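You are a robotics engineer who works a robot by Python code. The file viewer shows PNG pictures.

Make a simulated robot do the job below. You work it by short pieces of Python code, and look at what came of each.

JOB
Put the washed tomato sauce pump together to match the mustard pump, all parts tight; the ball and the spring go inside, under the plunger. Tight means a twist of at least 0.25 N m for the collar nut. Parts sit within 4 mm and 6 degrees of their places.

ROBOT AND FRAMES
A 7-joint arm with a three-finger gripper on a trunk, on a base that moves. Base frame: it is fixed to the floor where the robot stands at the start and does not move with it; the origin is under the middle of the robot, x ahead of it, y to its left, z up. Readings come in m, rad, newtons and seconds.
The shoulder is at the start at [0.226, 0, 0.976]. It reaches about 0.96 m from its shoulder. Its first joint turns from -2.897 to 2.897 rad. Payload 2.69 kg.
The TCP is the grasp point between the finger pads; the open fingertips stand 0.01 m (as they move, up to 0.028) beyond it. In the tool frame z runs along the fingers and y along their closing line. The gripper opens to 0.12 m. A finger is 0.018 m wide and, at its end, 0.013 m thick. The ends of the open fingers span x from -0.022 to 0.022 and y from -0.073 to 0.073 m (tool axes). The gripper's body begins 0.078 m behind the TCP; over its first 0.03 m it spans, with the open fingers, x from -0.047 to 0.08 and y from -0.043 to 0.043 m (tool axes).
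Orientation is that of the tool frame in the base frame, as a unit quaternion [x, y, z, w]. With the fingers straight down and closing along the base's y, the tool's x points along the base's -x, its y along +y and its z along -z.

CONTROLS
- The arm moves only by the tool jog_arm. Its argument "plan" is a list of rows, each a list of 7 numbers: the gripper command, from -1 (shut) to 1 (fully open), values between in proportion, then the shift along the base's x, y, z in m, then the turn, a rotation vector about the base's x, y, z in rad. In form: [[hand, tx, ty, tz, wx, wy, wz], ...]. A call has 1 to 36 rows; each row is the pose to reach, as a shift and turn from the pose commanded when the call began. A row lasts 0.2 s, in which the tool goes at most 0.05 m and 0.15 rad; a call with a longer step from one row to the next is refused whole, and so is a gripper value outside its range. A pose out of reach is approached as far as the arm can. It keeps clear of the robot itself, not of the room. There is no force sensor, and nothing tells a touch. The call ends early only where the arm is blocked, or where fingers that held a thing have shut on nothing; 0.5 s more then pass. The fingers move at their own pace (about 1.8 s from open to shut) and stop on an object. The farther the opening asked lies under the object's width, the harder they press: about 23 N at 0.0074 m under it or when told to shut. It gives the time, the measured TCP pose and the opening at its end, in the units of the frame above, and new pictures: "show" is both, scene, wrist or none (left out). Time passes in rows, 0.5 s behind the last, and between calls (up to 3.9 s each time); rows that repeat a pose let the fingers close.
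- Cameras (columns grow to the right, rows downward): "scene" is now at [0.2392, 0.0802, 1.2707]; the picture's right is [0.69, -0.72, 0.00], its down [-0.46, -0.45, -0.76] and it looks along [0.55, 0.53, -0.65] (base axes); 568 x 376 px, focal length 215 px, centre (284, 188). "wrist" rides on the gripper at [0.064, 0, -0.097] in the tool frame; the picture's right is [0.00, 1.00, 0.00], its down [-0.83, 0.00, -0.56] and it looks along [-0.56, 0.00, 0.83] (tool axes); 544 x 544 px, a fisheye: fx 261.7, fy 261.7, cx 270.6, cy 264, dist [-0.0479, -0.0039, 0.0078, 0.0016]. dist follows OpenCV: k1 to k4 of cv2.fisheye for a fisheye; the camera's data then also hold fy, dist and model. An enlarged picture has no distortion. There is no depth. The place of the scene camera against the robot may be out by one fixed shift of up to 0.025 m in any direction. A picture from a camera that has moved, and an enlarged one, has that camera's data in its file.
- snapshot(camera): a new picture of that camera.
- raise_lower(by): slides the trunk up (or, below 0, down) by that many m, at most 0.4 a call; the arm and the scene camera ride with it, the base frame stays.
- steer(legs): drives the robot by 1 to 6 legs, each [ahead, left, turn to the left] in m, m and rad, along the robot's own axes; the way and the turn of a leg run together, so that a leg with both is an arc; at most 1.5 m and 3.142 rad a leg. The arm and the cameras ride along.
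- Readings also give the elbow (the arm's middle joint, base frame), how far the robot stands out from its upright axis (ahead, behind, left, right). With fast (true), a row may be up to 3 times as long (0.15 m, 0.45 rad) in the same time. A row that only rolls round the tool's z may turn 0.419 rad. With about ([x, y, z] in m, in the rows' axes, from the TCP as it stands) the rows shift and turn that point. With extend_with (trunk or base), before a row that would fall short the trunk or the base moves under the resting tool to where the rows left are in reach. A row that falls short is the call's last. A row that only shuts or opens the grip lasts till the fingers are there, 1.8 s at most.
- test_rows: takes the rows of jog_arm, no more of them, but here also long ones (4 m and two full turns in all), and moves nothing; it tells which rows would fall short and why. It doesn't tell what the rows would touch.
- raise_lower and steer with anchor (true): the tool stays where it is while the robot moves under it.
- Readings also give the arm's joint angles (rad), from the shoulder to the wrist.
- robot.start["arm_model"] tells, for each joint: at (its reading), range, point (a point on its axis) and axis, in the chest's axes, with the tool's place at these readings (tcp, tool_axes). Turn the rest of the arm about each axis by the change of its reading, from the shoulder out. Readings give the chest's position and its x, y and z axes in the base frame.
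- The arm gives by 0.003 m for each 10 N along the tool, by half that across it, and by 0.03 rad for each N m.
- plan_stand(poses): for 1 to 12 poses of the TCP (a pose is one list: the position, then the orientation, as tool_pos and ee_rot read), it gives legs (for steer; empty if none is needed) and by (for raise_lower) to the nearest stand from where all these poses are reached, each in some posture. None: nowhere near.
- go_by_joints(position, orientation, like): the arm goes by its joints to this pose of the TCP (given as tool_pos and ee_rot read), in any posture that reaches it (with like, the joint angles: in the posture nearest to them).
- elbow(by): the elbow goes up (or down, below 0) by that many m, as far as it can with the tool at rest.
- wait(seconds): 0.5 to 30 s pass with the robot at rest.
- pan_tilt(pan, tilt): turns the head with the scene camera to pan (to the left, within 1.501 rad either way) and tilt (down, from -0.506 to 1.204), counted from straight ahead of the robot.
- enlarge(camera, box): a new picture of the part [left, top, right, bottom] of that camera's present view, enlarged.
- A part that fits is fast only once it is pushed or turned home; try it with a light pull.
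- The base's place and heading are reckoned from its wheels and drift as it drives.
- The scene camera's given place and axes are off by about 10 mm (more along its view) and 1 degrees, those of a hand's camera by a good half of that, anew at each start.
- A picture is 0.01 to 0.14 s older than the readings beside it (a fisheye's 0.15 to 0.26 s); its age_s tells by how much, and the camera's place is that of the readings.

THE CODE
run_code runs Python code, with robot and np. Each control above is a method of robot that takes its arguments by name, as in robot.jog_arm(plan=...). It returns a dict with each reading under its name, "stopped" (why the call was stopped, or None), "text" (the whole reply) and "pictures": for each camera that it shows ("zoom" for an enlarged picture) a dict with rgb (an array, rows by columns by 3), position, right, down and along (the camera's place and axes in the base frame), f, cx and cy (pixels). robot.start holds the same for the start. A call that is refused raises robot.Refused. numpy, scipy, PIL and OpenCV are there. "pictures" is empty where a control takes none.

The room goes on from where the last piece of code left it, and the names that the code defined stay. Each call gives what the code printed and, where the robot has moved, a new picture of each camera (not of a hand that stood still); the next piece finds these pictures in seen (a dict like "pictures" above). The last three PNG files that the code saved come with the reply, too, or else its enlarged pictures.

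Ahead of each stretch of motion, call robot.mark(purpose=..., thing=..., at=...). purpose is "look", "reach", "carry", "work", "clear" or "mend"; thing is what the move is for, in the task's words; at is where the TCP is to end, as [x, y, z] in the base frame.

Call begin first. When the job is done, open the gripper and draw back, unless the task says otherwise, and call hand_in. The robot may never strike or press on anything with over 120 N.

Request:
begin()

```text
The code runs in /workdir/runs/start0.
t: 0.0
tool_pos: [0.323, 0.3782, 1.0455]
ee_rot: [-0.001, 1.0, 0.0, -0.001]
grip_width: 0.1199
joint angles: [-0.279, 1.977, -1.03, 1.827, -1.002, 1.936, -0.813]
elbow: [0.529, 0.1169, 1.1356]
trunk travel left (down, up): [-0.553, 0.061]
robot x, y, heading: [0.0006, 0.0002, 0.003]
stands out: [0.602, 0.306, 0.46, 0.306]
chest position: [0.1251, -0.0005, 0.9752]
chest axes: [[1.0, 0.0, 0.0], [0.0, 1.0, 0.0], [0.0, 0.0, 1.0]]
head pan, tilt: [0.768, 0.702]
at 0 s; pictures: scene, wrist
```

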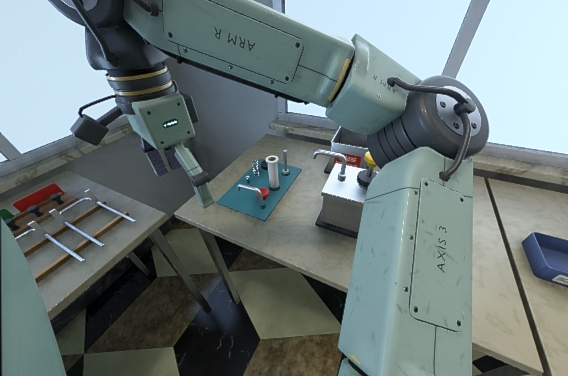

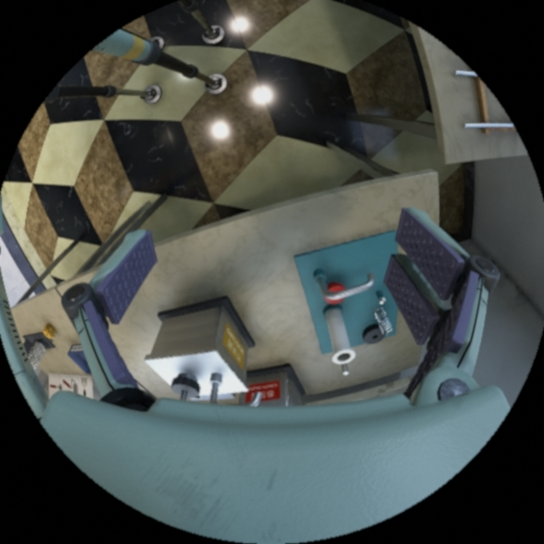

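```python
print(robot.start.keys())
print(robot.start['arm_model'])
for k,v in robot.start['pictures'].items():
    print(k,{a:b for a,b in v.items() if a!='rgb'})
z1=robot.enlarge(camera='scene',box=[205,135,315,225])
z2=robot.enlarge(camera='scene',box=[295,120,415,240])
z3=robot.enlarge(camera='wrist',box=[280,230,420,390])
for z in (z1,z2,z3):
    print(z['text']); print({a:b for a,b in z['pictures']['zoom'].items() if a!='rgb'}, z['pictures']['zoom']['rgb'].shape)
```

```text
dict_keys(['stopped', 'text', 't', 'tool_pos', 'ee_rot', 'grip_width', 'joint angles', 'elbow', 'trunk travel left (down, up)', 'robot x, y, heading', 'stands out', 'chest position', 'chest axes', 'head pan, tilt', 'pictures', 'arm_model'])
{'at': [-0.27943, 1.97763, -1.0294, 1.82736, -1.00199, 1.93609, -0.81263], 'range': [[-2.86234, 2.86234], [-1.15192, 2.16421], [-2.56563, 2.56563], [0.03491, 2.56563], [-2.86234, 2.86234], [-2.00713, 2.00713], [-3.00197, 3.00197]], 'point': [[0.1, 0.0, 0.1], [0.1, 0.0, 0.0], [0.1953, 0.0274, 0.0427], [0.4025, 0.1183, 0.1591], [0.3548, 0.2119, 0.218], [0.1976, 0.3779, 0.3055], [0.1976, 0.3779, 0.2355]], 'axis': [[0.0, 0.0, -1.0], [0.2759, -0.9612, 0.0], [0.8828, 0.2534, 0.3956], [-0.1837, -0.5889, 0.7871], [-0.6422, 0.6781, 0.3574], [-0.726, -0.6877, 0.0003], [-0.0004, -0.0001, -1.0]], 'slides': [False, False, False, False, False, False, False], 'tcp': [0.1975, 0.3779, 0.0701], 'tool_axes': [[-1.0, -0.0001, 0.0004], [-0.0001, 1.0, -0.0001], [-0.0004, -0.0001, -1.0]]}
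scene {'position': array([0.2392, 0.0802, 1.2707]), 'right': array([ 0.694 , -0.7199,  0.    ]), 'down': array([-0.4644, -0.4477, -0.7642]), 'along': array([ 0.5501,  0.5303, -0.645 ]), 'f': 215.1, 'cx': 284.0, 'cy': 188.0, 'age_s': 0.015}
wrist {'position': array([0.2603, 0.3774, 1.141 ]), 'right': array([-0.0049,  1.    ,  0.0012]), 'down': array([0.832 , 0.0034, 0.5548]), 'along': array([ 0.5547,  0.0037, -0.832 ]), 'f': 261.7, 'cx': 270.6, 'cy': 264.0, 'fy': 261.7, 'dist': array([-0.0479, -0.0039,  0.0078,  0.0016]), 'model': 'fisheye', 'age_s': 0.219}
4.18 times; it has an f, cx and cy of its own
{'position': array([0.2392, 0.0802, 1.2707]), 'right': array([ 0.694 , -0.7199,  0.    ]), 'down': array([-0.4644, -0.4477, -0.7642]), 'along': array([ 0.5501,  0.5303, -0.645 ]), 'f': 898.7, 'cx': 384.3, 'cy': 221.4, 'age_s': 0.015} (376, 568, 3)
3.13 times; it has an f, cx and cy of its own
{'position': array([0.2392, 0.0802, 1.2707]), 'right': array([ 0.694 , -0.7199,  0.    ]), 'down': array([-0.4644, -0.4477, -0.7642]), 'along': array([ 0.5501,  0.5303, -0.645 ]), 'f': 674.0, 'cx': 61.5, 'cy': 213.1, 'age_s': 0.015} (376, 568, 3)
2.69 times; it has an f, cx and cy of its own
{'position': array([0.2603, 0.3774, 1.141 ]), 'right': array([-0.0049,  1.    ,  0.0012]), 'down': array([0.832 , 0.0034, 0.5548]), 'along': array([ 0.5547,  0.0037, -0.832 ]), 'f': 703.3, 'cx': -0.6, 'cy': 105.7, 'age_s': 0.219} (544, 544, 3)
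at 0 s; pictures: 002_zoom.png, 003_zoom.png, 004_zoom.png
```

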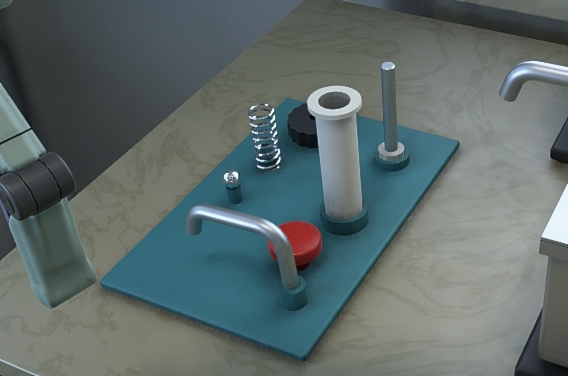

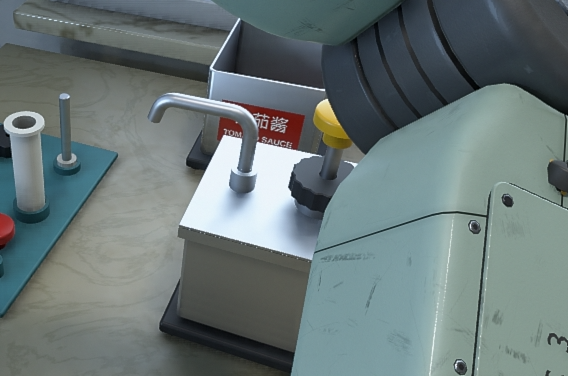

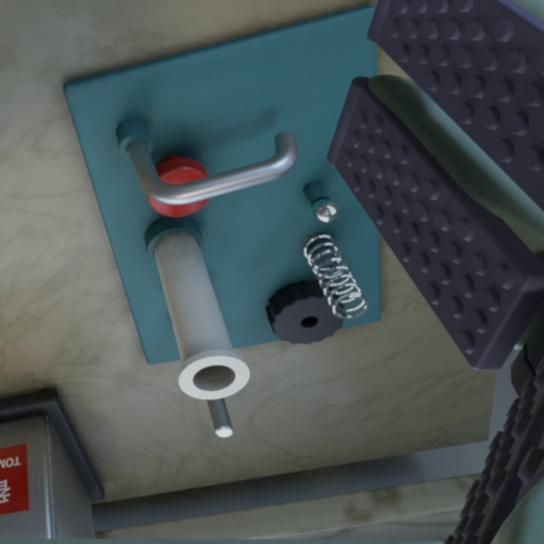

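```python
z4=robot.enlarge(camera='wrist',box=[140,280,320,420])
z5=robot.enlarge(camera='wrist',box=[230,350,310,420])
z6=robot.enlarge(camera='scene',box=[320,115,390,175])
for z in (z4,z5,z6):
    print(z['text']); print({a:b for a,b in z['pictures']['zoom'].items() if a!='rgb'}, z['pictures']['zoom']['rgb'].shape)
```

```text
2.35 times; it has an f, cx and cy of its own
{'position': array([0.2603, 0.3774, 1.141 ]), 'right': array([-0.0049,  1.    ,  0.0012]), 'down': array([0.832 , 0.0034, 0.5548]), 'along': array([ 0.5547,  0.0037, -0.832 ]), 'f': 613.7, 'cx': 406.4, 'cy': 9.9, 'age_s': 0.219} (544, 544, 3)
5.77 times; it has an f, cx and cy of its own
{'position': array([0.2603, 0.3774, 1.141 ]), 'right': array([-0.0049,  1.    ,  0.0012]), 'down': array([0.832 , 0.0034, 0.5548]), 'along': array([ 0.5547,  0.0037, -0.832 ]), 'f': 1510.3, 'cx': 275.8, 'cy': -517.4, 'age_s': 0.219} (544, 544, 3)
6.27 times; it has an f, cx and cy of its own
{'position': array([0.2392, 0.0802, 1.2707]), 'right': array([ 0.694 , -0.7199,  0.    ]), 'down': array([-0.4644, -0.4477, -0.7642]), 'along': array([ 0.5501,  0.5303, -0.645 ]), 'f': 1348.0, 'cx': -160.9, 'cy': 457.5, 'age_s': 0.015} (376, 568, 3)
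at 0 s; pictures: 005_zoom.png, 006_zoom.png, 007_zoom.png
```

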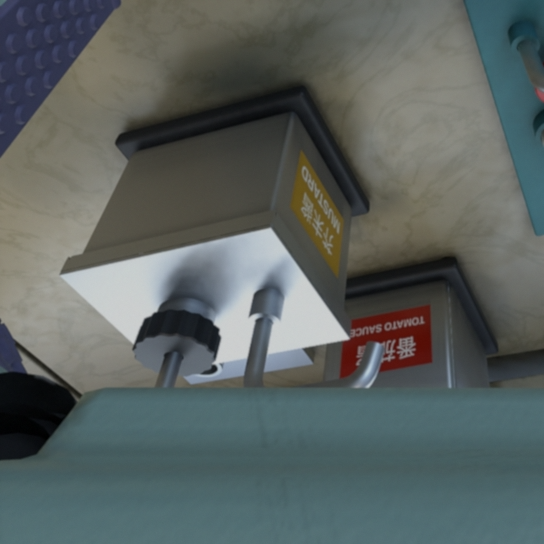

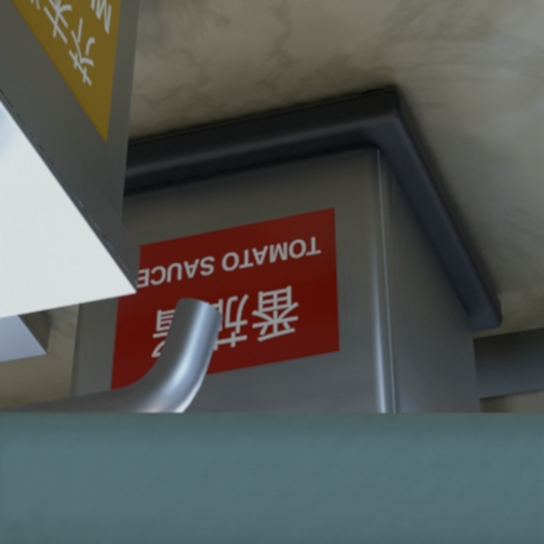

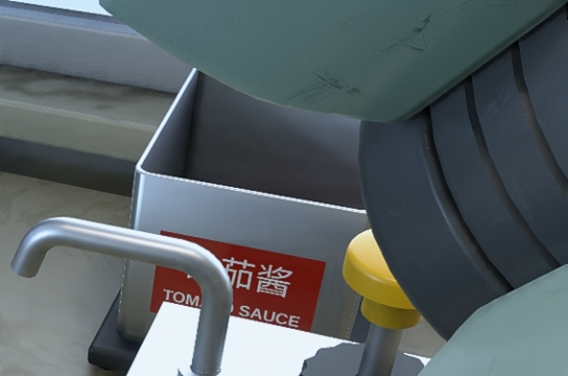

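```python
import cv2
from PIL import Image, ImageDraw
from scipy.spatial.transform import Rotation as Rot
np.set_printoptions(precision=4,suppress=True)
def P(z): return z['pictures']['zoom'] if 'pictures' in z else z
def ray(c,u,v):
    c=P(c)
    if c.get('model')=='fisheye':
        K=np.array([[c['f'],0,c['cx']],[0,c['fy'],c['cy']],[0,0,1.]])
        x,y=cv2.fisheye.undistortPoints(np.array([[[u,v]]],float),K,np.array(c['dist']))[0,0]
    else:
        x=(u-c['cx'])/c['f']; y=(v-c['cy'])/c['f']
    d=x*np.array(c['right'])+y*np.array(c['down'])+np.array(c['along'])
    return np.array(c['position']),d/np.linalg.norm(d)
def proj(c,p):
    c=P(c); p=np.atleast_2d(p)-np.array(c['position'])
    q=np.stack([p@c['right'],p@c['down'],p@c['along']],1)
    if c.get('model')=='fisheye':
        r=np.hypot(q[:,0],q[:,1]); th=np.arctan2(r,q[:,2]); k=c['dist']
        td=th*(1+k[0]*th**2+k[1]*th**4+k[2]*th**6+k[3]*th**8)
        return np.stack([c['cx']+c['f']*td*q[:,0]/r,c['cy']+c['fy']*td*q[:,1]/r],1)
    return np.stack([c['cx']+c['f']*q[:,0]/q[:,2],c['cy']+c['f']*q[:,1]/q[:,2]],1)
def tri(*obs):
    A=np.zeros((3,3));b=np.zeros(3);rs=[ray(*o) for o in obs]
    for o,d in rs:
        M=np.eye(3)-np.outer(d,d);A+=M;b+=M@o
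    p=np.linalg.solve(A,b)
    return p,[round(float(np.linalg.norm(np.cross(p-o,d))),4) for o,d in rs]
def onz(c,u,v,z):
    o,d=ray(c,u,v); return o+d*(z-o[2])/d[2]
pairs={'m1':((305,358),(65,87)),'m2':((460,143),(148,363)),'m3':((288,99),(381,320)),'cyltop':((335,99),(214,375)),'plungertop':((388,65),(224,432)),'ball':((232,178),(326,211)),'springtop':((261,108),(350,305)),'knob':((297,240),(178,187)),'spouttip':((193,231),(285,138)),'spoutbase':((293,285),(135,137))}
for k,(a,b) in pairs.items(): print(k,tri((z1,*a),(z3,*b)))
print('mustard lid corner',tri((z2,179,226),(z4,271,228)))
print('mustard lid corner2',tri((z2,224,136),(z4,351,338)))
print('mustard base corner',tri((z2,160,325),(z4,303,87)))
print('tomato base corner',tri((z2,187,163),(z4,455,259)))
print('spout tip',tri((z2,154,119),(z4,375,343)))
print('spout socket',tri((z2,243,172),(z4,265,315)))
```

```text
m1 (array([0.5039, 0.4214, 0.7703]), [0.0091, 0.0091])
m2 (array([0.7866, 0.5112, 0.7686]), [0.0111, 0.0111])
m3 (array([0.7372, 0.7008, 0.7595]), [0.0086, 0.0086])
cyltop (array([0.6274, 0.5088, 0.8924]), [0.0103, 0.0103])
plungertop (array([0.7149, 0.5358, 0.8743]), [0.01, 0.01])
ball (array([0.5864, 0.6011, 0.7928]), [0.0085, 0.0085])
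springtop (array([0.6384, 0.6179, 0.8303]), [0.0101, 0.0101])
knob (array([0.5675, 0.4982, 0.7942]), [0.0106, 0.0106])
spouttip (array([0.5073, 0.5462, 0.8163]), [0.0074, 0.0074])
spoutbase (array([0.5327, 0.4664, 0.7892]), [0.0121, 0.0121])
mustard lid corner (array([0.597 , 0.2957, 0.9014]), [0.0095, 0.0095])
mustard lid corner2 (array([0.7316, 0.3408, 0.901 ]), [0.0113, 0.0113])
mustard base corner (array([0.591 , 0.2991, 0.7775]), [0.0123, 0.0123])
tomato base corner (array([0.8235, 0.4329, 0.7731]), [0.0129, 0.0129])
spout tip (array([0.645 , 0.3631, 0.95  ]), [0.0109, 0.0109])
spout socket (array([0.6721, 0.2861, 0.9178]), [0.0118, 0.0118])
at 0 s; pictures: none, as the robot has not moved
```

```python
w0=robot.start['pictures']['wrist']; s0=robot.start['pictures']['scene']
Image.fromarray(w0['rgb']).resize((1088,1088),Image.LANCZOS).save('w0.png')
Image.fromarray(s0['rgb']).resize((1136,752),Image.LANCZOS).save('s0.png')
for uv in [(437,172),(340,188),(240,213),(160,243),(20,303),(441,215)]:
    print(uv,onz(w0,*uv,0.762))
for uv in [(174,213),(345,288),(270,133),(168,214)]:
    print(uv,onz(s0,*uv,0.762))
print(onz(z4,313,363,0.80),onz(z4,185,384,0.80),onz(z4,313,363,0.78))
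```

```text
(437, 172) [0.323  0.6623 0.762 ]
(340, 188) [0.3722 0.485  0.762 ]
(240, 213) [0.4171 0.3306 0.762 ]
(160, 243) [0.469  0.1828 0.762 ]
(20, 303) [ 0.6774 -0.4805  0.762 ]
(441, 215) [0.4025 0.6944 0.762 ]
(174, 213) [0.3371 0.667  0.762 ]
(345, 288) [0.5093 0.1402 0.762 ]
(270, 133) [0.9449 0.8627 0.762 ]
(168, 214) [0.3218 0.6765 0.762 ]
[0.9478 0.28   0.8   ] [0.9942 0.1325 0.8   ] [0.9881 0.2743 0.78  ]
at 0 s; pictures: w0.png, s0.png
```

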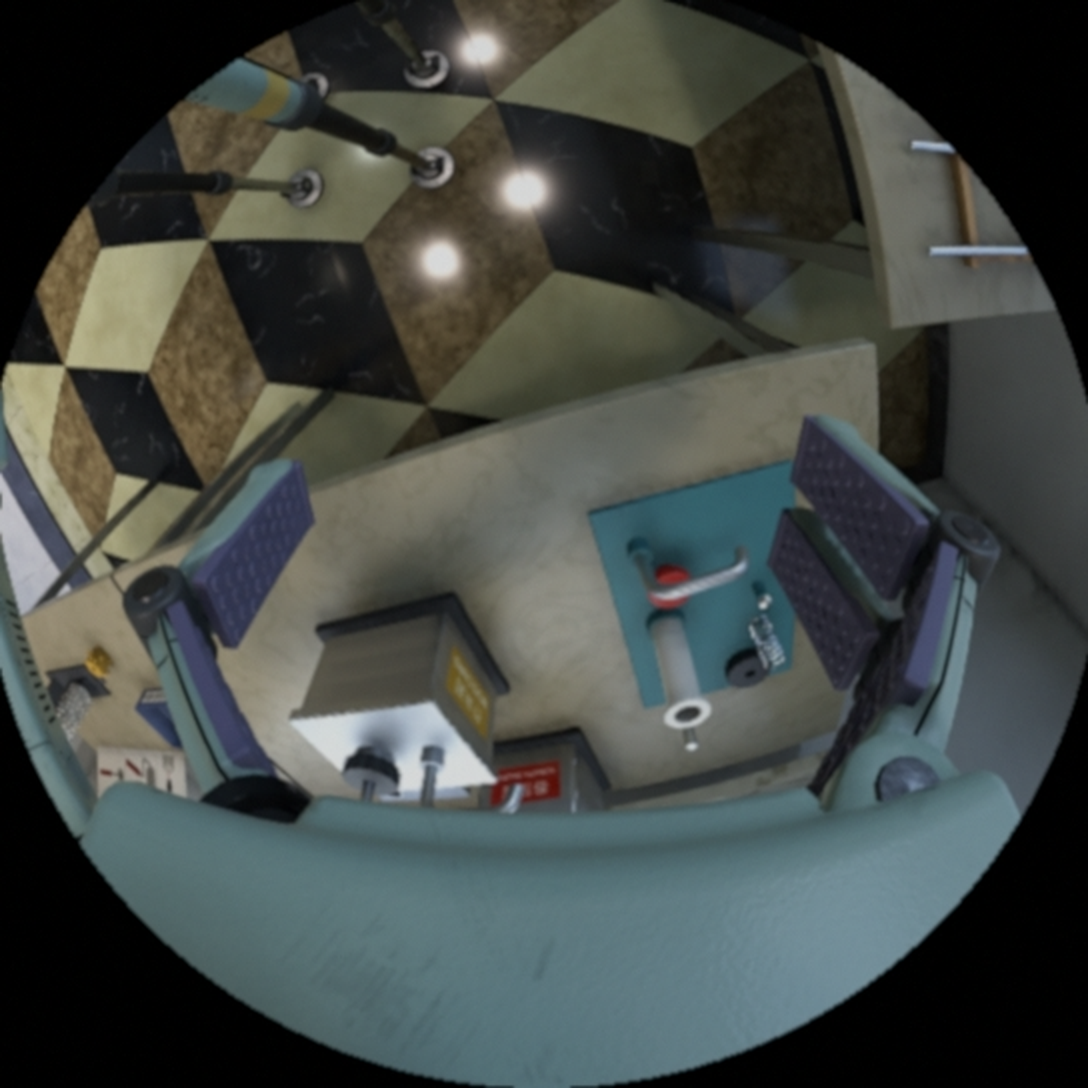

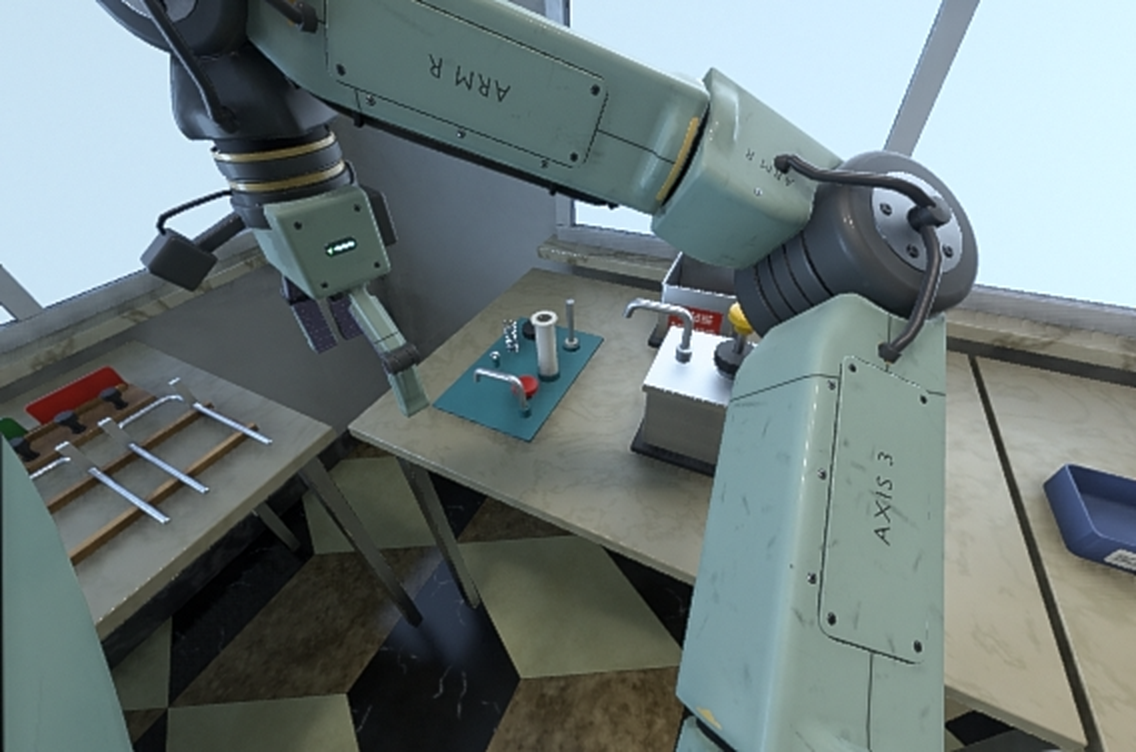

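```python
z7=robot.enlarge(camera='wrist',box=[175,365,255,410])
z8=robot.enlarge(camera='wrist',box=[40,0,260,130])
print({a:b for a,b in z7['pictures']['zoom'].items() if a!='rgb'})
def qdown(yaw):
    return (Rot.from_euler('z',yaw)*Rot.from_quat([0,1,0,0])).as_quat()
poses=[[0.97,0.40,1.06,*qdown(0.3)],[0.97,0.40,0.92,*qdown(0.3)],[0.97,0.17,0.80,*qdown(0.3)],[0.586,0.60,0.79,*qdown(0.3)],[0.53,0.466,0.80,*qdown(0.3)],[0.70,0.64,0.78,*qdown(0.3)]]
r=robot.plan_stand(poses=[list(map(float,p)) for p in poses]); print(r['text'])
```

```text
{'position': array([0.2603, 0.3774, 1.141 ]), 'right': array([-0.0049,  1.    ,  0.0012]), 'down': array([0.832 , 0.0034, 0.5548]), 'along': array([ 0.5547,  0.0037, -0.832 ]), 'f': 1425.8, 'cx': 634.3, 'cy': -504.8, 'age_s': 0.219}
legs: [[0.3, 0.15, 0.0]]
by: 0.0
at 0 s; pictures: scene, wrist, 008_zoom.png, 009_zoom.png
```

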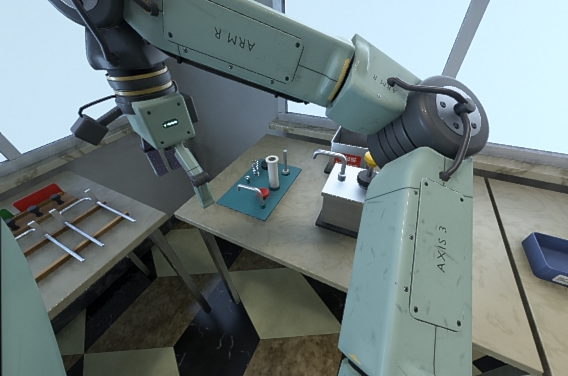

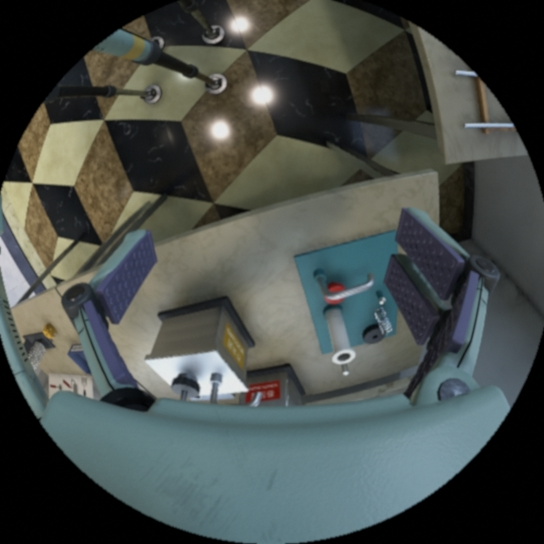

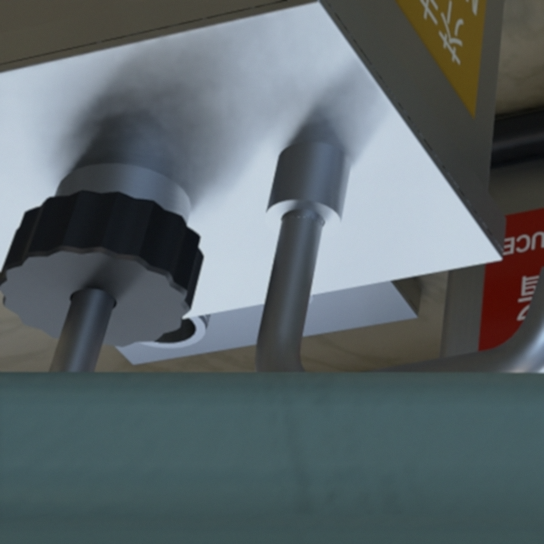

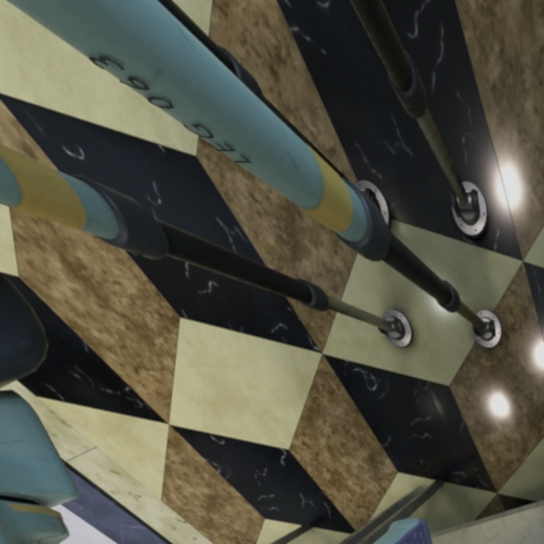

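```python
for uv in [(217,84),(152,94),(213,34),(157,43)]: print(onz(w0,*uv,0.0))
print('other table',onz(w0,446,164,0.762),onz(w0,412,25,0.762))
AM=robot.start['arm_model']
q0=np.array(AM['at']); PT=np.array(AM['point']); AX=np.array(AM['axis']); AX/=np.linalg.norm(AX,axis=1)[:,None]
RNG=np.array(AM['range']); TCP0=np.array(AM['tcp']); R0=np.array(AM['tool_axes']).T
def fk(q,allp=False):
    R=np.eye(3);t=np.zeros(3);pts=[]
    for i in range(7):
        pts.append(R@PT[i]+t)
        Ri=Rot.from_rotvec(AX[i]*(q[i]-q0[i])).as_matrix()
        t=R@(PT[i]-Ri@PT[i])+t; R=R@Ri
    if allp: return R@TCP0+t,R@R0,np.array(pts)
    return R@TCP0+t,R@R0
print(fk(np.zeros(7),True))
print(fk(np.array([0,1.57,0,0.035,0,0,0]),True))
```

```text
[0.1152 0.1534 0.    ]
[ 0.1132 -0.1502  0.    ]
[-0.1425  0.1341  0.    ]
[-0.1511 -0.1254  0.    ]
other table [0.3047 0.6802 0.762 ] [0.0699 0.5946 0.762 ]
(array([ 0.0998,  0.0001, -0.9553]), array([[-1.    , -0.0001, -0.0002],
       [-0.0001,  1.    , -0.    ],
       [ 0.0002, -0.    , -1.    ]]), array([[ 0.1   ,  0.    ,  0.1   ],
       [ 0.1   ,  0.    ,  0.    ],
       [ 0.1   ,  0.    , -0.108 ],
       [ 0.1352,  0.    , -0.36  ],
       [ 0.0999,  0.    , -0.4751],
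       [ 0.0999,  0.    , -0.7199],
       [ 0.0999,  0.0001, -0.7899]]))
(array([1.0562, 0.0002, 0.0199]), array([[ 0.034 , -0.0001,  0.9994],
       [-0.    ,  1.    ,  0.0001],
       [-0.9994, -0.    ,  0.034 ]]), array([[ 0.1   ,  0.    ,  0.1   ],
       [ 0.1   ,  0.    ,  0.    ],
       [ 0.208 ,  0.0001, -0.0001],
       [ 0.46  ,  0.    ,  0.0349],
       [ 0.5763,  0.0001,  0.0036],
       [ 0.8209,  0.0001,  0.0119],
       [ 0.8909,  0.0001,  0.0143]]))
at 0 s; pictures: none, as the robot has not moved
```

```python
robot.mark(purpose='look',thing='lid and counter edge',at=[0.323,0.378,1.045])
r=robot.pan_tilt(pan=-0.35,tilt=0.62); print(r['text'])
s1=r['pictures']['scene']; print({a:b for a,b in s1.items() if a!='rgb'})
```

```text
t: 1.8
tool_pos: [0.323, 0.3782, 1.0455]
ee_rot: [-0.001, 1.0, 0.0, -0.001]
grip_width: 0.1199
joint angles: [-0.279, 1.977, -1.03, 1.827, -1.002, 1.936, -0.813]
elbow: [0.529, 0.1169, 1.1356]
trunk travel left (down, up): [-0.553, 0.061]
robot x, y, heading: [0.0006, 0.0002, 0.003]
stands out: [0.602, 0.306, 0.46, 0.306]
chest position: [0.1251, -0.0005, 0.9752]
chest axes: [[1.0, 0.0, 0.0], [0.0, 1.0, 0.0], [0.0, 0.0, 1.0]]
head pan, tilt: [-0.353, 0.618]
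{'position': array([ 0.2691, -0.0416,  1.2805]), 'right': array([-0.345 , -0.9386,  0.    ]), 'down': array([-0.5439,  0.2   , -0.815 ]), 'along': array([ 0.7649, -0.2812, -0.5795]), 'f': 215.1, 'cx': 284.0, 'cy': 188.0, 'age_s': 0.031}
at 2 s; pictures: scene, wrist
```

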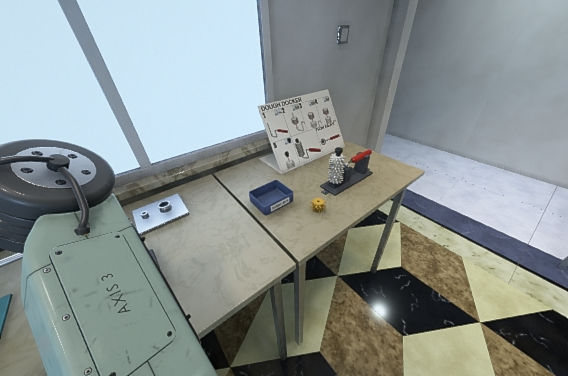

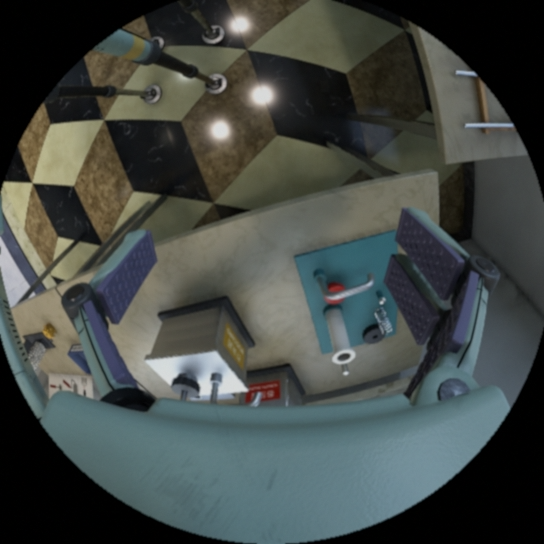

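```python
z9=robot.enlarge(camera='scene',box=[115,180,210,243])
TH=0.30
U=np.array([np.cos(TH),np.sin(TH),0]);V=np.array([-np.sin(TH),np.cos(TH),0]);Z=np.array([0,0,1.])
def uv(p): p=np.array(p); return np.array([p@U,p@V,p[2]])
def xy(u,v,z): return u*U+v*V+z*Z
for px in [(197,334),(295,263),(424,170),(210,174)]: print(px,uv(onz(s1,*px,0.762)))
for px in [(437,172),(340,188),(240,213),(160,243),(20,303)]: print(px,uv(onz(w0,*px,0.762)))
for px in [(132,211),(177,194),(189,210),(138,233)]: print(px,uv(onz(s1,*px,0.778)))
r=robot.test_rows(plan=[[1,0.2,0,0,0,0,0.5]]); print(r['text']); print(r.keys())
```

```text
(197, 334) [ 0.5105 -0.0893  0.762 ]
(295, 263) [ 0.5186 -0.367   0.762 ]
(424, 170) [ 0.54   -1.1753  0.762 ]
(210, 174) [ 1.1178 -0.3598  0.762 ]
(437, 172) [0.5043 0.5373 0.762 ]
(340, 188) [0.4989 0.3533 0.762 ]
(240, 213) [0.4962 0.1926 0.762 ]
(160, 243) [0.5021 0.036  0.762 ]
(20, 303) [ 0.5052 -0.6592  0.762 ]
(132, 211) [ 1.0191 -0.0405  0.778 ]
(177, 194) [ 1.0264 -0.194   0.778 ]
(189, 210) [ 0.9033 -0.2009  0.778 ]
(138, 233) [ 0.8902 -0.04    0.778 ]
every row is in reach
dict_keys(['stopped', 'text', 'every row is in reach', 'pictures'])
at 2 s; pictures: scene, wrist, 014_zoom.png
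```

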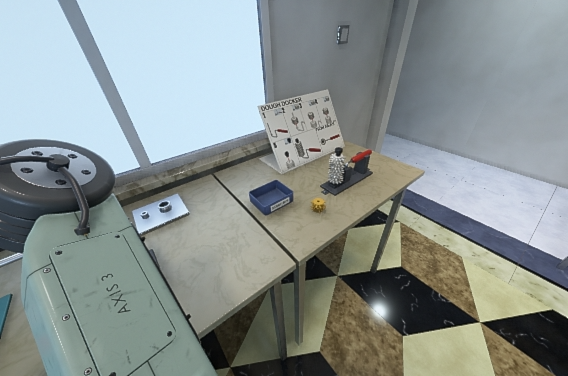

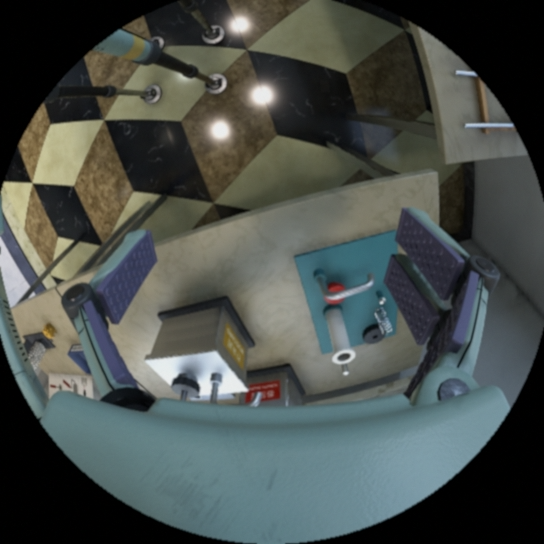

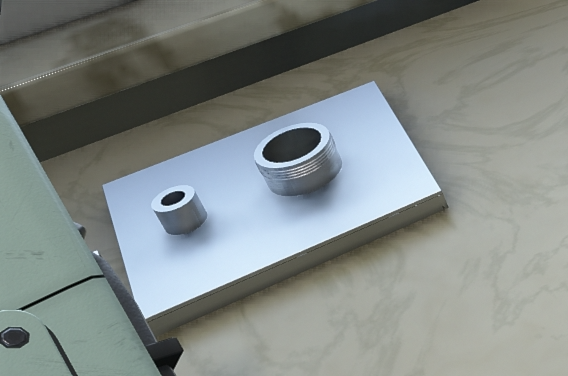

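```python
tgt=xy(0.172,0.10,0)[:2]; th=0.297
M=np.array([[np.sin(th)/th,-(1-np.cos(th))/th],[(1-np.cos(th))/th,np.sin(th)/th]])
al=np.linalg.solve(M,tgt); print(tgt,al)
robot.mark(purpose='reach',thing='lid',at=[float(x) for x in xy(0.955,-0.135,0.81)])
r=robot.raise_lower(by=0.058); print(r['text'])
r=robot.steer(legs=[[float(al[0]),float(al[1]),th]]); print(r['text'])
s2=r['pictures']['scene']; last=r
print(uv([*r['robot x, y, heading'][:2],0]),uv(r['tool_pos']))
```

```text
[0.1348 0.1464] [0.1555 0.1253]
t: 3.0
tool_pos: [0.323, 0.3781, 1.1037]
ee_rot: [-0.001, 1.0, 0.0, -0.001]
grip_width: 0.1199
joint angles: [-0.279, 1.976, -1.03, 1.829, -1.004, 1.936, -0.812]
elbow: [0.5316, 0.1163, 1.1943]
trunk travel left (down, up): [-0.611, 0.003]
robot x, y, heading: [0.0006, 0.0002, 0.003]
stands out: [0.602, 0.306, 0.459, 0.306]
chest position: [0.125, -0.0003, 1.034]
chest axes: [[1.0, 0.0, -0.0002], [0.0, 1.0, 0.0], [0.0002, 0.0, 1.0]]
head pan, tilt: [-0.353, 0.618]
t: 4.9
tool_pos: [0.3367, 0.5981, 1.104]
ee_rot: [-0.143, 0.99, 0.0, 0.0]
grip_width: 0.1199
joint angles: [-0.279, 1.976, -1.03, 1.829, -1.004, 1.936, -0.812]
elbow: [0.6057, 0.4066, 1.1912]
trunk travel left (down, up): [-0.611, 0.002]
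robot x, y, heading: [0.1322, 0.1439, 0.288]
stands out: [0.602, 0.306, 0.46, 0.306]
chest position: [0.2539, 0.1804, 1.0346]
chest axes: [[0.9592, 0.2828, -0.0002], [-0.2828, 0.9592, -0.0003], [0.0001, 0.0003, 1.0]]
head pan, tilt: [-0.353, 0.618]
[0.1688 0.0984 0.    ] [0.4984 0.4719 1.104 ]
at 5 s; pictures: scene, wrist
```

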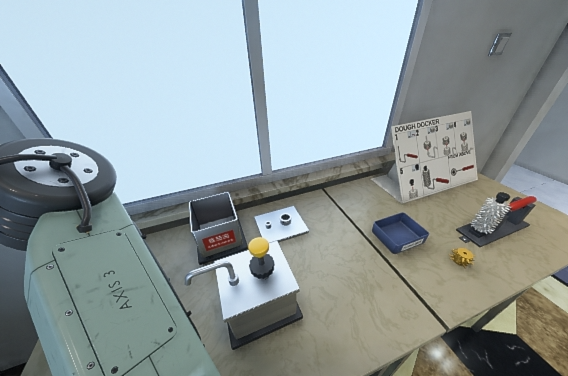

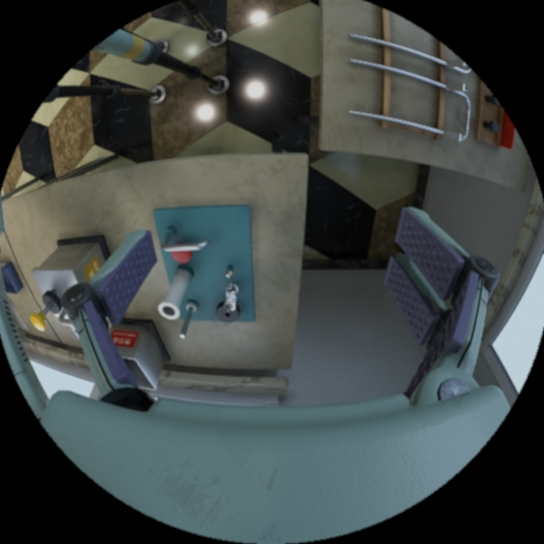

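```python
import os,pickle
VIEWS={}
def pose(r): return np.array(r['tool_pos']),Rot.from_quat(r['ee_rot'])
def E(cam,box):
    z=robot.enlarge(camera=cam,box=[int(round(b)) for b in box])['pictures']['zoom']
    z['tp'],z['tR']=pose(last); z['cam']=cam
    return z
a1=E('scene',[175,225,320,355]); a2=E('scene',[180,180,315,270]); a3=E('scene',[180,228,290,300])
```

```text
at 5 s; pictures: 020_zoom.png, 021_zoom.png, 022_zoom.png
```

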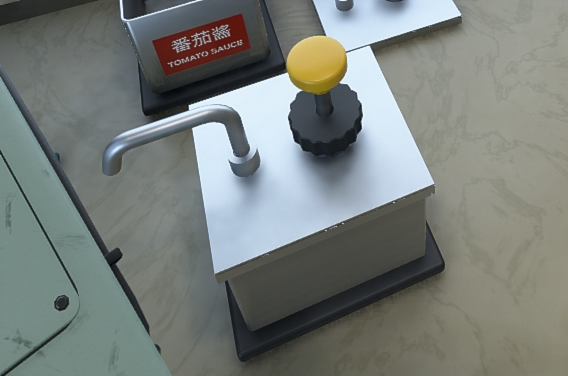

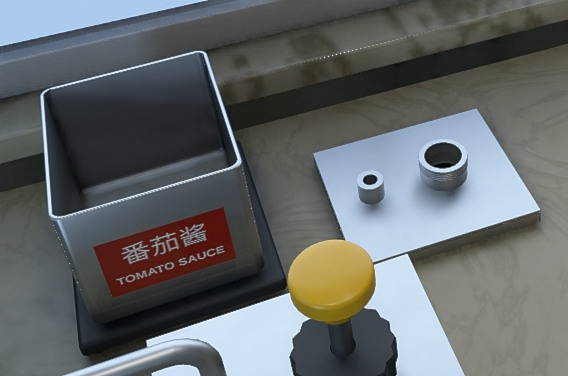

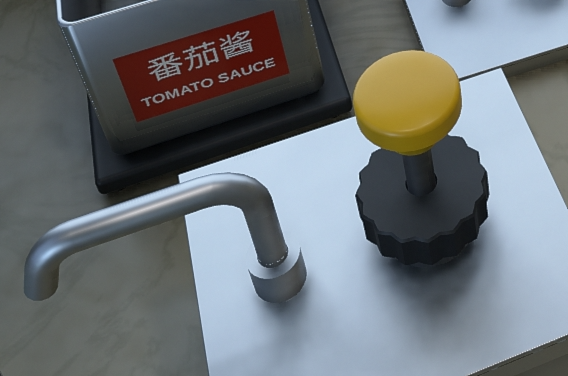

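```python
w1=seen['wrist']; w1['tp'],w1['tR']=pose(last)
b1=E('wrist',[140,200,270,345]); b2=E('wrist',[20,230,130,340]); b3=E('wrist',[90,305,185,400])
for c in (w1,b1):
    print(c['tR'].inv().apply(c['position']-c['tp']),c['tR'].inv().apply([c['right'],c['down'],c['along']]))
tp,tR=pose(robot.start);c=w0
print(tR.inv().apply(c['position']-tp),tR.inv().apply([c['right'],c['down'],c['along']]))
```

```text
[ 0.0639  0.0011 -0.0947] [[ 0.0055  1.      0.0008]
 [-0.8311  0.005  -0.5561]
 [-0.5561  0.0025  0.8311]]
[ 0.0639  0.0011 -0.0947] [[ 0.0055  1.      0.0008]
 [-0.8311  0.005  -0.5561]
 [-0.5561  0.0025  0.8311]]
[ 0.0629 -0.0007 -0.0954] [[ 0.0029  1.     -0.0012]
 [-0.8309  0.0017 -0.5565]
 [-0.5564  0.0026  0.8309]]
at 5 s; pictures: 023_zoom.png, 024_zoom.png, 025_zoom.png
```

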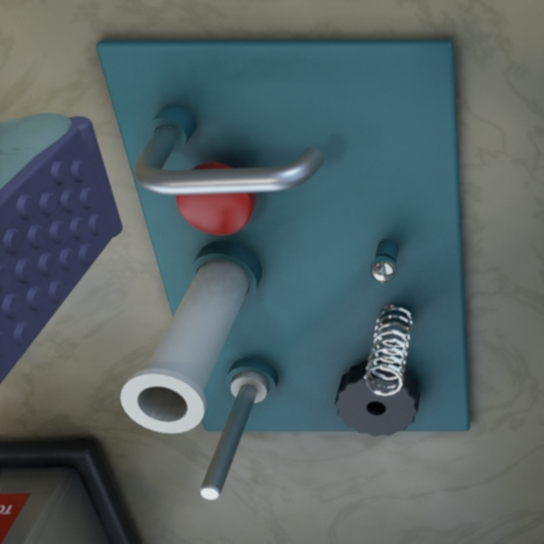

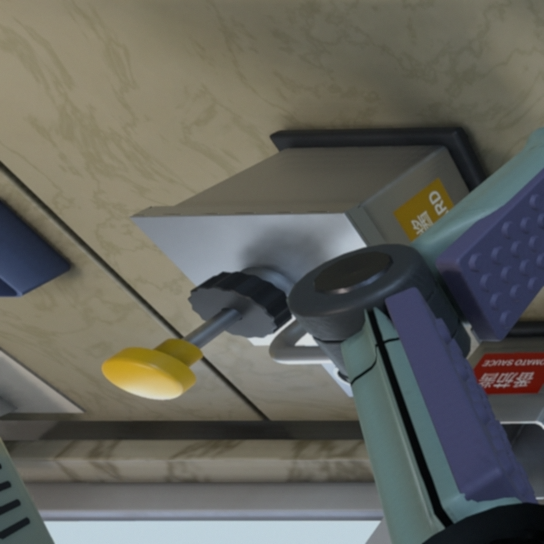

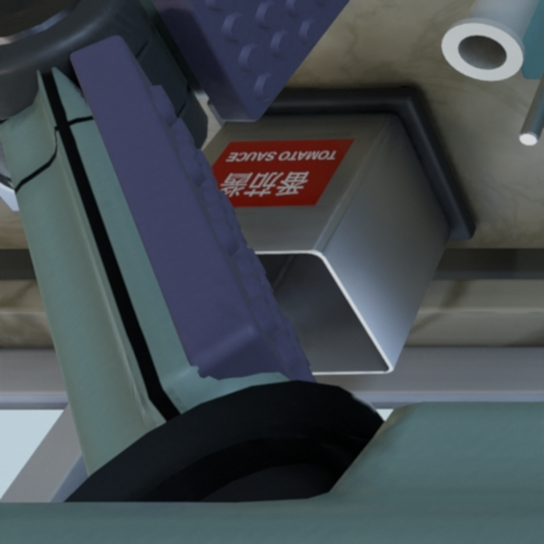

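```python
def T(*o):
    p,e=tri(*o); return uv(p),e
print('jar top FL',T((a2,50,218),(b3,322,252)))
print('jar top BL',T((a2,41,92),(b3,391,373)))
print('jar base FL',T((a2,82,352),(b3,413,92)))
print('label BL',T((a2,110,297),(b3,355,139)))
print('label TL',T((a2,93,247),(b3,315,206)))
print('must lid',T((a1,434,185),(b2,131,217)),T((a1,215,274),(b2,345,213)))
print('must knob',T((a1,317,59),(b2,143,377)))
for nm,c,pts,z in [('jar',a2,[(50,218),(41,92),(205,51),(242,165)],0.897),('lid',a2,[(313,153),(477,109),(540,210)],0.778),('neck',a2,[(443,155)],0.803),('sock',a2,[(371,180)],0.796),('mlid',a1,[(215,274),(434,185),(370,46),(188,105)],0.90)]:
    print(nm,[uv(onz(c,*p,z)) for p in pts])
for k,a,b in [('m1',(97,44),(65,87)),('m2',(206,431),(148,363)),('m3',(470,430),(381,320)),('cyl',(163,403),(214,375)),('pl',(210,493),(224,432)),('ball',(384,269),(326,211)),('spr',(384,381),(350,305)),('nut',(376,408),(309,322))]:
    print(k,T((b1,*a),(z3,*b)))
```

```text
jar top FL (array([0.9207, 0.1455, 0.8873]), [0.0018, 0.0018])
jar top BL (array([1.0628, 0.1481, 0.8906]), [0.0002, 0.0002])
jar base FL (array([0.9097, 0.1538, 0.7607]), [0.0005, 0.0005])
label BL (array([0.9186, 0.1251, 0.7988]), [0.0016, 0.0016])
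label TL (array([0.9174, 0.1254, 0.8549]), [0.0011, 0.0011])
must lid (array([ 0.6594, -0.0679,  0.8891]), [0.0031, 0.0031]) (array([0.6556, 0.0941, 0.8898]), [0.0024, 0.0024])
must knob (array([ 0.7256, -0.0032,  0.9826]), [0.005, 0.005])
jar [array([0.9129, 0.1443, 0.897 ]), array([1.0542, 0.1468, 0.897 ]), array([1.0626, 0.0193, 0.897 ]), array([0.9175, 0.0167, 0.897 ])]
lid [array([ 1.0393, -0.0565,  0.778 ]), array([ 1.0429, -0.2195,  0.778 ]), array([ 0.9029, -0.2176,  0.778 ])]
neck [array([ 0.9699, -0.1558,  0.803 ])]
sock [array([ 0.9701, -0.0904,  0.796 ])]
mlid [array([0.6533, 0.0937, 0.9   ]), array([ 0.6574, -0.0649,  0.9   ]), array([ 0.7973, -0.0647,  0.9   ]), array([0.7921, 0.0959, 0.9   ])]
m1 (array([0.5936, 0.2549, 0.776 ]), [0.0018, 0.0018])
m2 (array([0.869 , 0.2555, 0.7822]), [0.0029, 0.0029])
m3 (array([0.8687, 0.4374, 0.7826]), [0.0029, 0.0029])
cyl (array([0.7312, 0.2981, 0.8952]), [0.0024, 0.0024])
pl (array([0.8179, 0.2978, 0.8786]), [0.0021, 0.0021])
ball (array([0.7181, 0.395 , 0.8027]), [0.0022, 0.0022])
spr (array([0.7713, 0.3949, 0.837 ]), [0.003, 0.003])
nut (array([0.83  , 0.379 , 0.8004]), [0.0026, 0.0026])
at 5 s; pictures: none, as the robot has not moved
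```

```python
from scipy.optimize import least_squares
from scipy.interpolate import PchipInterpolator
RD=Rot.from_quat([0,1,0,0])
def Ry(deg): return Rot.from_euler('z',TH+np.radians(deg))*RD
def yaw_of(R):
    rv=(R*RD.inv()); x=rv.apply([1,0,0]); return (np.degrees(np.arctan2(x[1],x[0])-TH)+180)%360-180
CMD={'p':np.array(last['tool_pos']),'R':Rot.from_euler('z',0.287)*RD,'g':0.12}
LOG=[]
def g2c(w): return float(np.clip(w/0.06-1,-1,1))
def mkrows(wps,vmax=0.042,wmax=0.135,acc=0.35,hold=0):
    # wps: list of (pos, Rot or None, width or None); smooth path through them
    ps=[CMD['p']];Rs=[CMD['R']];gs=[CMD['g']]
    for p,R,g in wps:
        ps.append(np.array(p,float) if p is not None else ps[-1]);Rs.append(R if R is not None else Rs[-1]);gs.append(g if g is not None else gs[-1])
    d=[max(np.linalg.norm(ps[i+1]-ps[i])/vmax,(Rs[i+1]*Rs[i].inv()).magnitude()/wmax,1e-3) for i in range(len(wps))]
    s=np.r_[0,np.cumsum(d)]
    fp=PchipInterpolator(s,np.array(ps),axis=0)
    def fR(x):
        i=min(np.searchsorted(s,x,side='right')-1,len(d)-1); a=(x-s[i])/d[i]
        return Rot.from_rotvec((Rs[i+1]*Rs[i].inv()).as_rotvec()*a)*Rs[i]
    xs=np.linspace(0,s[-1],400); PP=fp(xs); RR=[fR(x) for x in xs]
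    dl=np.array([max(np.linalg.norm(PP[i+1]-PP[i])/vmax,(RR[i+1]*RR[i].inv()).magnitude()/wmax,1e-9) for i in range(399)])
    L=np.r_[0,np.cumsum(dl)]
    n=1
    while True:
        k=np.arange(n); sp=np.minimum(1,np.minimum((k+1)*acc,(n-k)*acc))
        if sp.sum()>=L[-1]: break
        n+=1
    tt=np.interp(np.cumsum(sp)/sp.sum()*L[-1],L,xs)
    out=[(fp(x),fR(x),float(np.interp(x,s,gs))) for x in tt]
    return out+[out[-1]]*hold
def torows(seq):
    return [[g2c(g),*map(float,p-CMD['p']),*map(float,(R*CMD['R'].inv()).as_rotvec())] for p,R,g in seq]
def test(seq):
    r=robot.test_rows(plan=torows(seq)); return r['text']
def status(r):
    p,R=pose(r)
    print('t',r['t'],'stopped',r['stopped'],'tcp',uv(p),'err mm',uv(p-CMD['p'])*1000,'roterr',uv((R*CMD['R'].inv()).as_rotvec()),'yaw %.1f'%yaw_of(R),'grip',r['grip_width'])
    print('  q',r['joint angles'],'elbow',uv(r['elbow']),'chest',uv(r['chest position']))
def run(seq,show='both',**kw):
    global last
    r=robot.jog_arm(plan=torows(seq),show=show,**kw); last=r
    CMD['p'],CMD['R'],CMD['g']=np.array(seq[-1][0]),seq[-1][1],seq[-1][2]
    if r['stopped']: print('!!!!',r['text'])
    status(r)
    LOG.append(dict(r=r,p=CMD['p'].copy(),R=CMD['R'],g=CMD['g']))
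    return r
def go(*wps,**kw): return run(mkrows(list(wps),**kw))
def ik(p,R,swv,qi=None,chest=None):
    C=np.array(last['chest axes']).T; c=np.array(last['chest position']) if chest is None else chest
    pl=C.T@(p-c);Rl=C.T@R.as_matrix()
    def sw(pts):
        S,E_,W=pts[1],pts[3],pts[5];a=(W-S)/np.linalg.norm(W-S);up=Z-a*a[2];up/=np.linalg.norm(up);rt=np.cross(a,up)
        return np.arctan2((E_-S)@rt,(E_-S)@up)
    def f(q):
        t,Rr,pts=fk(q,True); return np.r_[(t-pl)*5,Rot.from_matrix(Rr@Rl.T).as_rotvec(),0.3*(sw(pts)-np.radians(swv))]
    s=least_squares(f,np.array(last['joint angles']) if qi is None else qi)
    return s.x,s.cost,[uv(C@x+c) for x in fk(s.x,True)[2][[3,5]]]
for nm,p,y in [('lid',(0.97,-0.156,0.80),-60),('jarhi',(1.0,0.083,1.07),0),('jar',(1.0,0.083,0.93),0),('jar',(1.0,0.083,0.93),90),('cyl',(0.73,0.3,0.89),0),('ball',(0.72,0.395,0.81),0)]:
    for swv in (0,45,90):
        q,c,e=ik(xy(*p),Ry(y),swv); print(nm,swv,q.round(2),'%.1e'%c,e[0])
seq=mkrows([(xy(0.72,0.32,1.04),Ry(0),0.12),(xy(0.95,0.08,1.03),Ry(-30),0.1),(xy(0.97,-0.156,0.90),Ry(-60),0.08),(xy(0.97,-0.156,0.80),Ry(-60),0.08)])
print(len(seq),test(seq))
print(test([(xy(1.0,0.083,1.07),Ry(0),0.1)]))
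```

```text
lid 0 [ 0.4   2.19 -3.14  1.24  0.    0.95 -2.51] 1.0e-28 [ 0.6828 -0.0299  1.2153]
lid 45 [ 0.87  2.   -2.25  1.24 -0.89  1.15 -2.04] 2.3e-30 [ 0.6316 -0.1467  1.1625]
lid 90 [ 0.82  1.57  1.57  5.43 -1.57 -1.57  1.06] 4.7e-20 [ 0.6105 -0.1952  1.0351]
jarhi 0 [ 3.15  3.78 -0.    1.02  0.    1.48 -3.16] 6.4e-26 [0.6385 0.0908 1.3028]
jarhi 45 [ 0.5   2.31 -2.08  1.02 -0.7   1.61 -2.81] 5.7e-30 [ 0.6537 -0.0124  1.2639]
jarhi 90 [ 0.56  1.94 -1.35  1.02 -1.35  1.94 -2.61] 7.5e-23 [ 0.6948 -0.056   1.17  ]
jar 0 [ 0.01  2.43 -3.14  1.29  0.    1.14 -3.16] 3.4e-30 [0.6583 0.0904 1.2834]
jar 45 [ 0.56  2.19 -2.12  1.29 -0.79  1.32 -2.71] 2.4e-19 [ 0.667  -0.0426  1.2297]
jar 90 [ 0.66  1.74 -1.44  1.29 -1.44  1.74 -2.51] 2.6e-21 [ 0.6939 -0.0982  1.1   ]
jar 0 [ 0.01  2.43 -3.14  1.29  0.    1.14 -4.73] 5.3e-19 [0.6583 0.0904 1.2834]
jar 45 [ 0.56  2.19 -2.12  1.29 -0.79  1.32 -4.28] 1.2e-18 [ 0.667  -0.0425  1.2298]
jar 90 [ 0.66  1.74 -1.44  1.29 -1.44  1.74 -4.08] 2.7e-21 [ 0.6939 -0.0982  1.1   ]
cyl 0 [-0.56  2.88 -3.14  2.16  0.    0.72 -2.59] 6.2e-19 [0.505  0.1626 1.3729]
cyl 45 [ 0.54  2.37 -1.75  2.16 -0.92  1.05 -1.79] 3.7e-31 [ 0.6327 -0.0085  1.2872]
cyl 90 [ 0.53  1.68 -1.37  2.16 -1.37  1.68 -1.5 ] 1.8e-30 [ 0.7197 -0.0587  1.08  ]
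ball 0 [-0.76  2.61 -3.14  2.03 -0.    0.58 -2.4 ] 7.5e-25 [0.5528 0.2408 1.3265]
ball 45 [ 0.1   2.23 -2.03  2.03 -1.06  0.94 -1.56] 8.8e-28 [0.6917 0.0932 1.2426]
ball 90 [ 0.25  1.58 -1.55  2.03 -1.55  1.58 -1.38] 3.0e-18 [0.7523 0.0348 1.04  ]
26 every row is in reach
every row is in reach
at 5 s; pictures: scene, wrist
```

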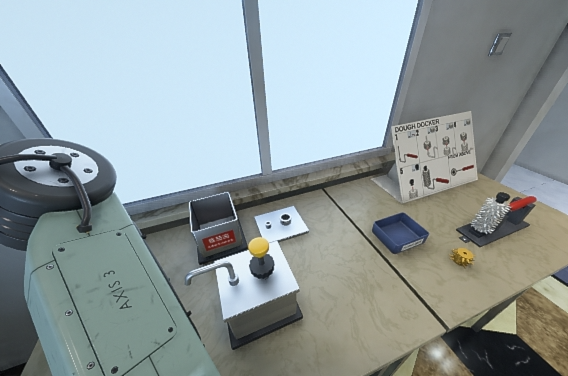

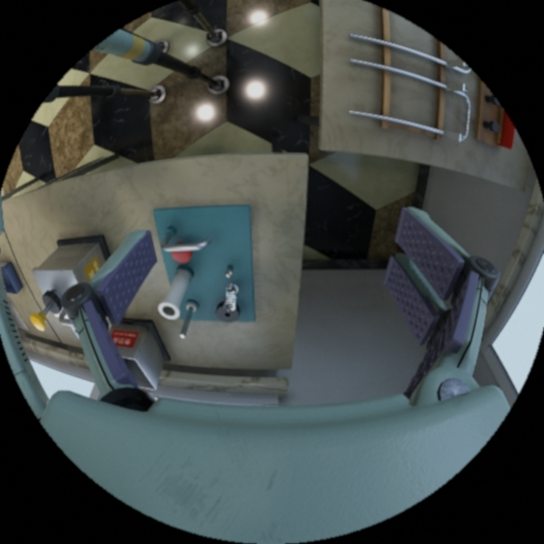

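```python
def capture(name,step=110,size=130):
    tiles=[]
    for y in range(60,400,step):
        for x in range(50,480,step):
            try: tiles.append(E('wrist',[x,y-20,x+size,y-20+size]))
            except robot.Refused as e: print(x,y,e)
    w=robot.snapshot(camera='wrist')['pictures']['wrist']
    VIEWS[name]=dict(tiles=tiles,w=w,cp=CMD['p'].copy(),cR=CMD['R'],tp=pose(last)[0],tR=pose(last)[1],g=last['grip_width'])
    return VIEWS[name]
v=capture('v0'); print(len(v['tiles']),[round(t['f']) for t in v['tiles']],v['tiles'][0]['position'],v['tiles'][-1]['position'],v['w']['position'])
robot.mark(purpose='reach',thing='lid',at=[float(x) for x in xy(0.97,-0.156,0.80)])
r=go((xy(0.70,0.33,1.04),Ry(-15),0.12))
v=capture('v1')
def save(c,name,scale=1):
    im=Image.fromarray(c['rgb'] if isinstance(c,dict) else c)
    if scale!=1: im=im.resize((int(im.width*scale),int(im.height*scale)),Image.LANCZOS)
    im.save(name)
def Ez(p,half,cam='wrist'):
    w=robot.snapshot(camera=cam)['pictures'][cam]; x,y=proj(w,p)[0]
    H,W=w['rgb'].shape[:2]
    hx=half*(W/H)
    return E(cam,[max(0,x-hx),max(0,y-half),min(W,x+hx),min(H,y+half)])
c1=Ez(xy(0.66,0.33,0.81),55); c2=Ez(xy(0.78,0.30,0.84),55); c3=Ez(xy(0.78,0.395,0.79),55)
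save(c1,'a.png');save(c2,'b.png');save(c3,'c.png')
```

```text
16 [309, 540, 505, 313, 549, 944, 905, 467, 526, 918, 885, 446, 310, 487, 454, 324] [0.2751 0.5811 1.1987] [0.2751 0.5811 1.1987] [0.2751 0.5811 1.1987]
t 7.1 stopped None tcp [0.6982 0.3297 1.0396] err mm [-1.7857 -0.3114 -0.4   ] roterr [ 0.0038 -0.0011  0.0018] yaw -14.9 grip 0.1199
  q [0.424, 1.911, -1.11, 1.988, -1.059, 1.82, -1.187] elbow [ 0.7103 -0.0153  1.1699] chest [0.2961 0.0974 1.0344]
at 7 s; pictures: scene, wrist, a.png, b.png, c.png
```

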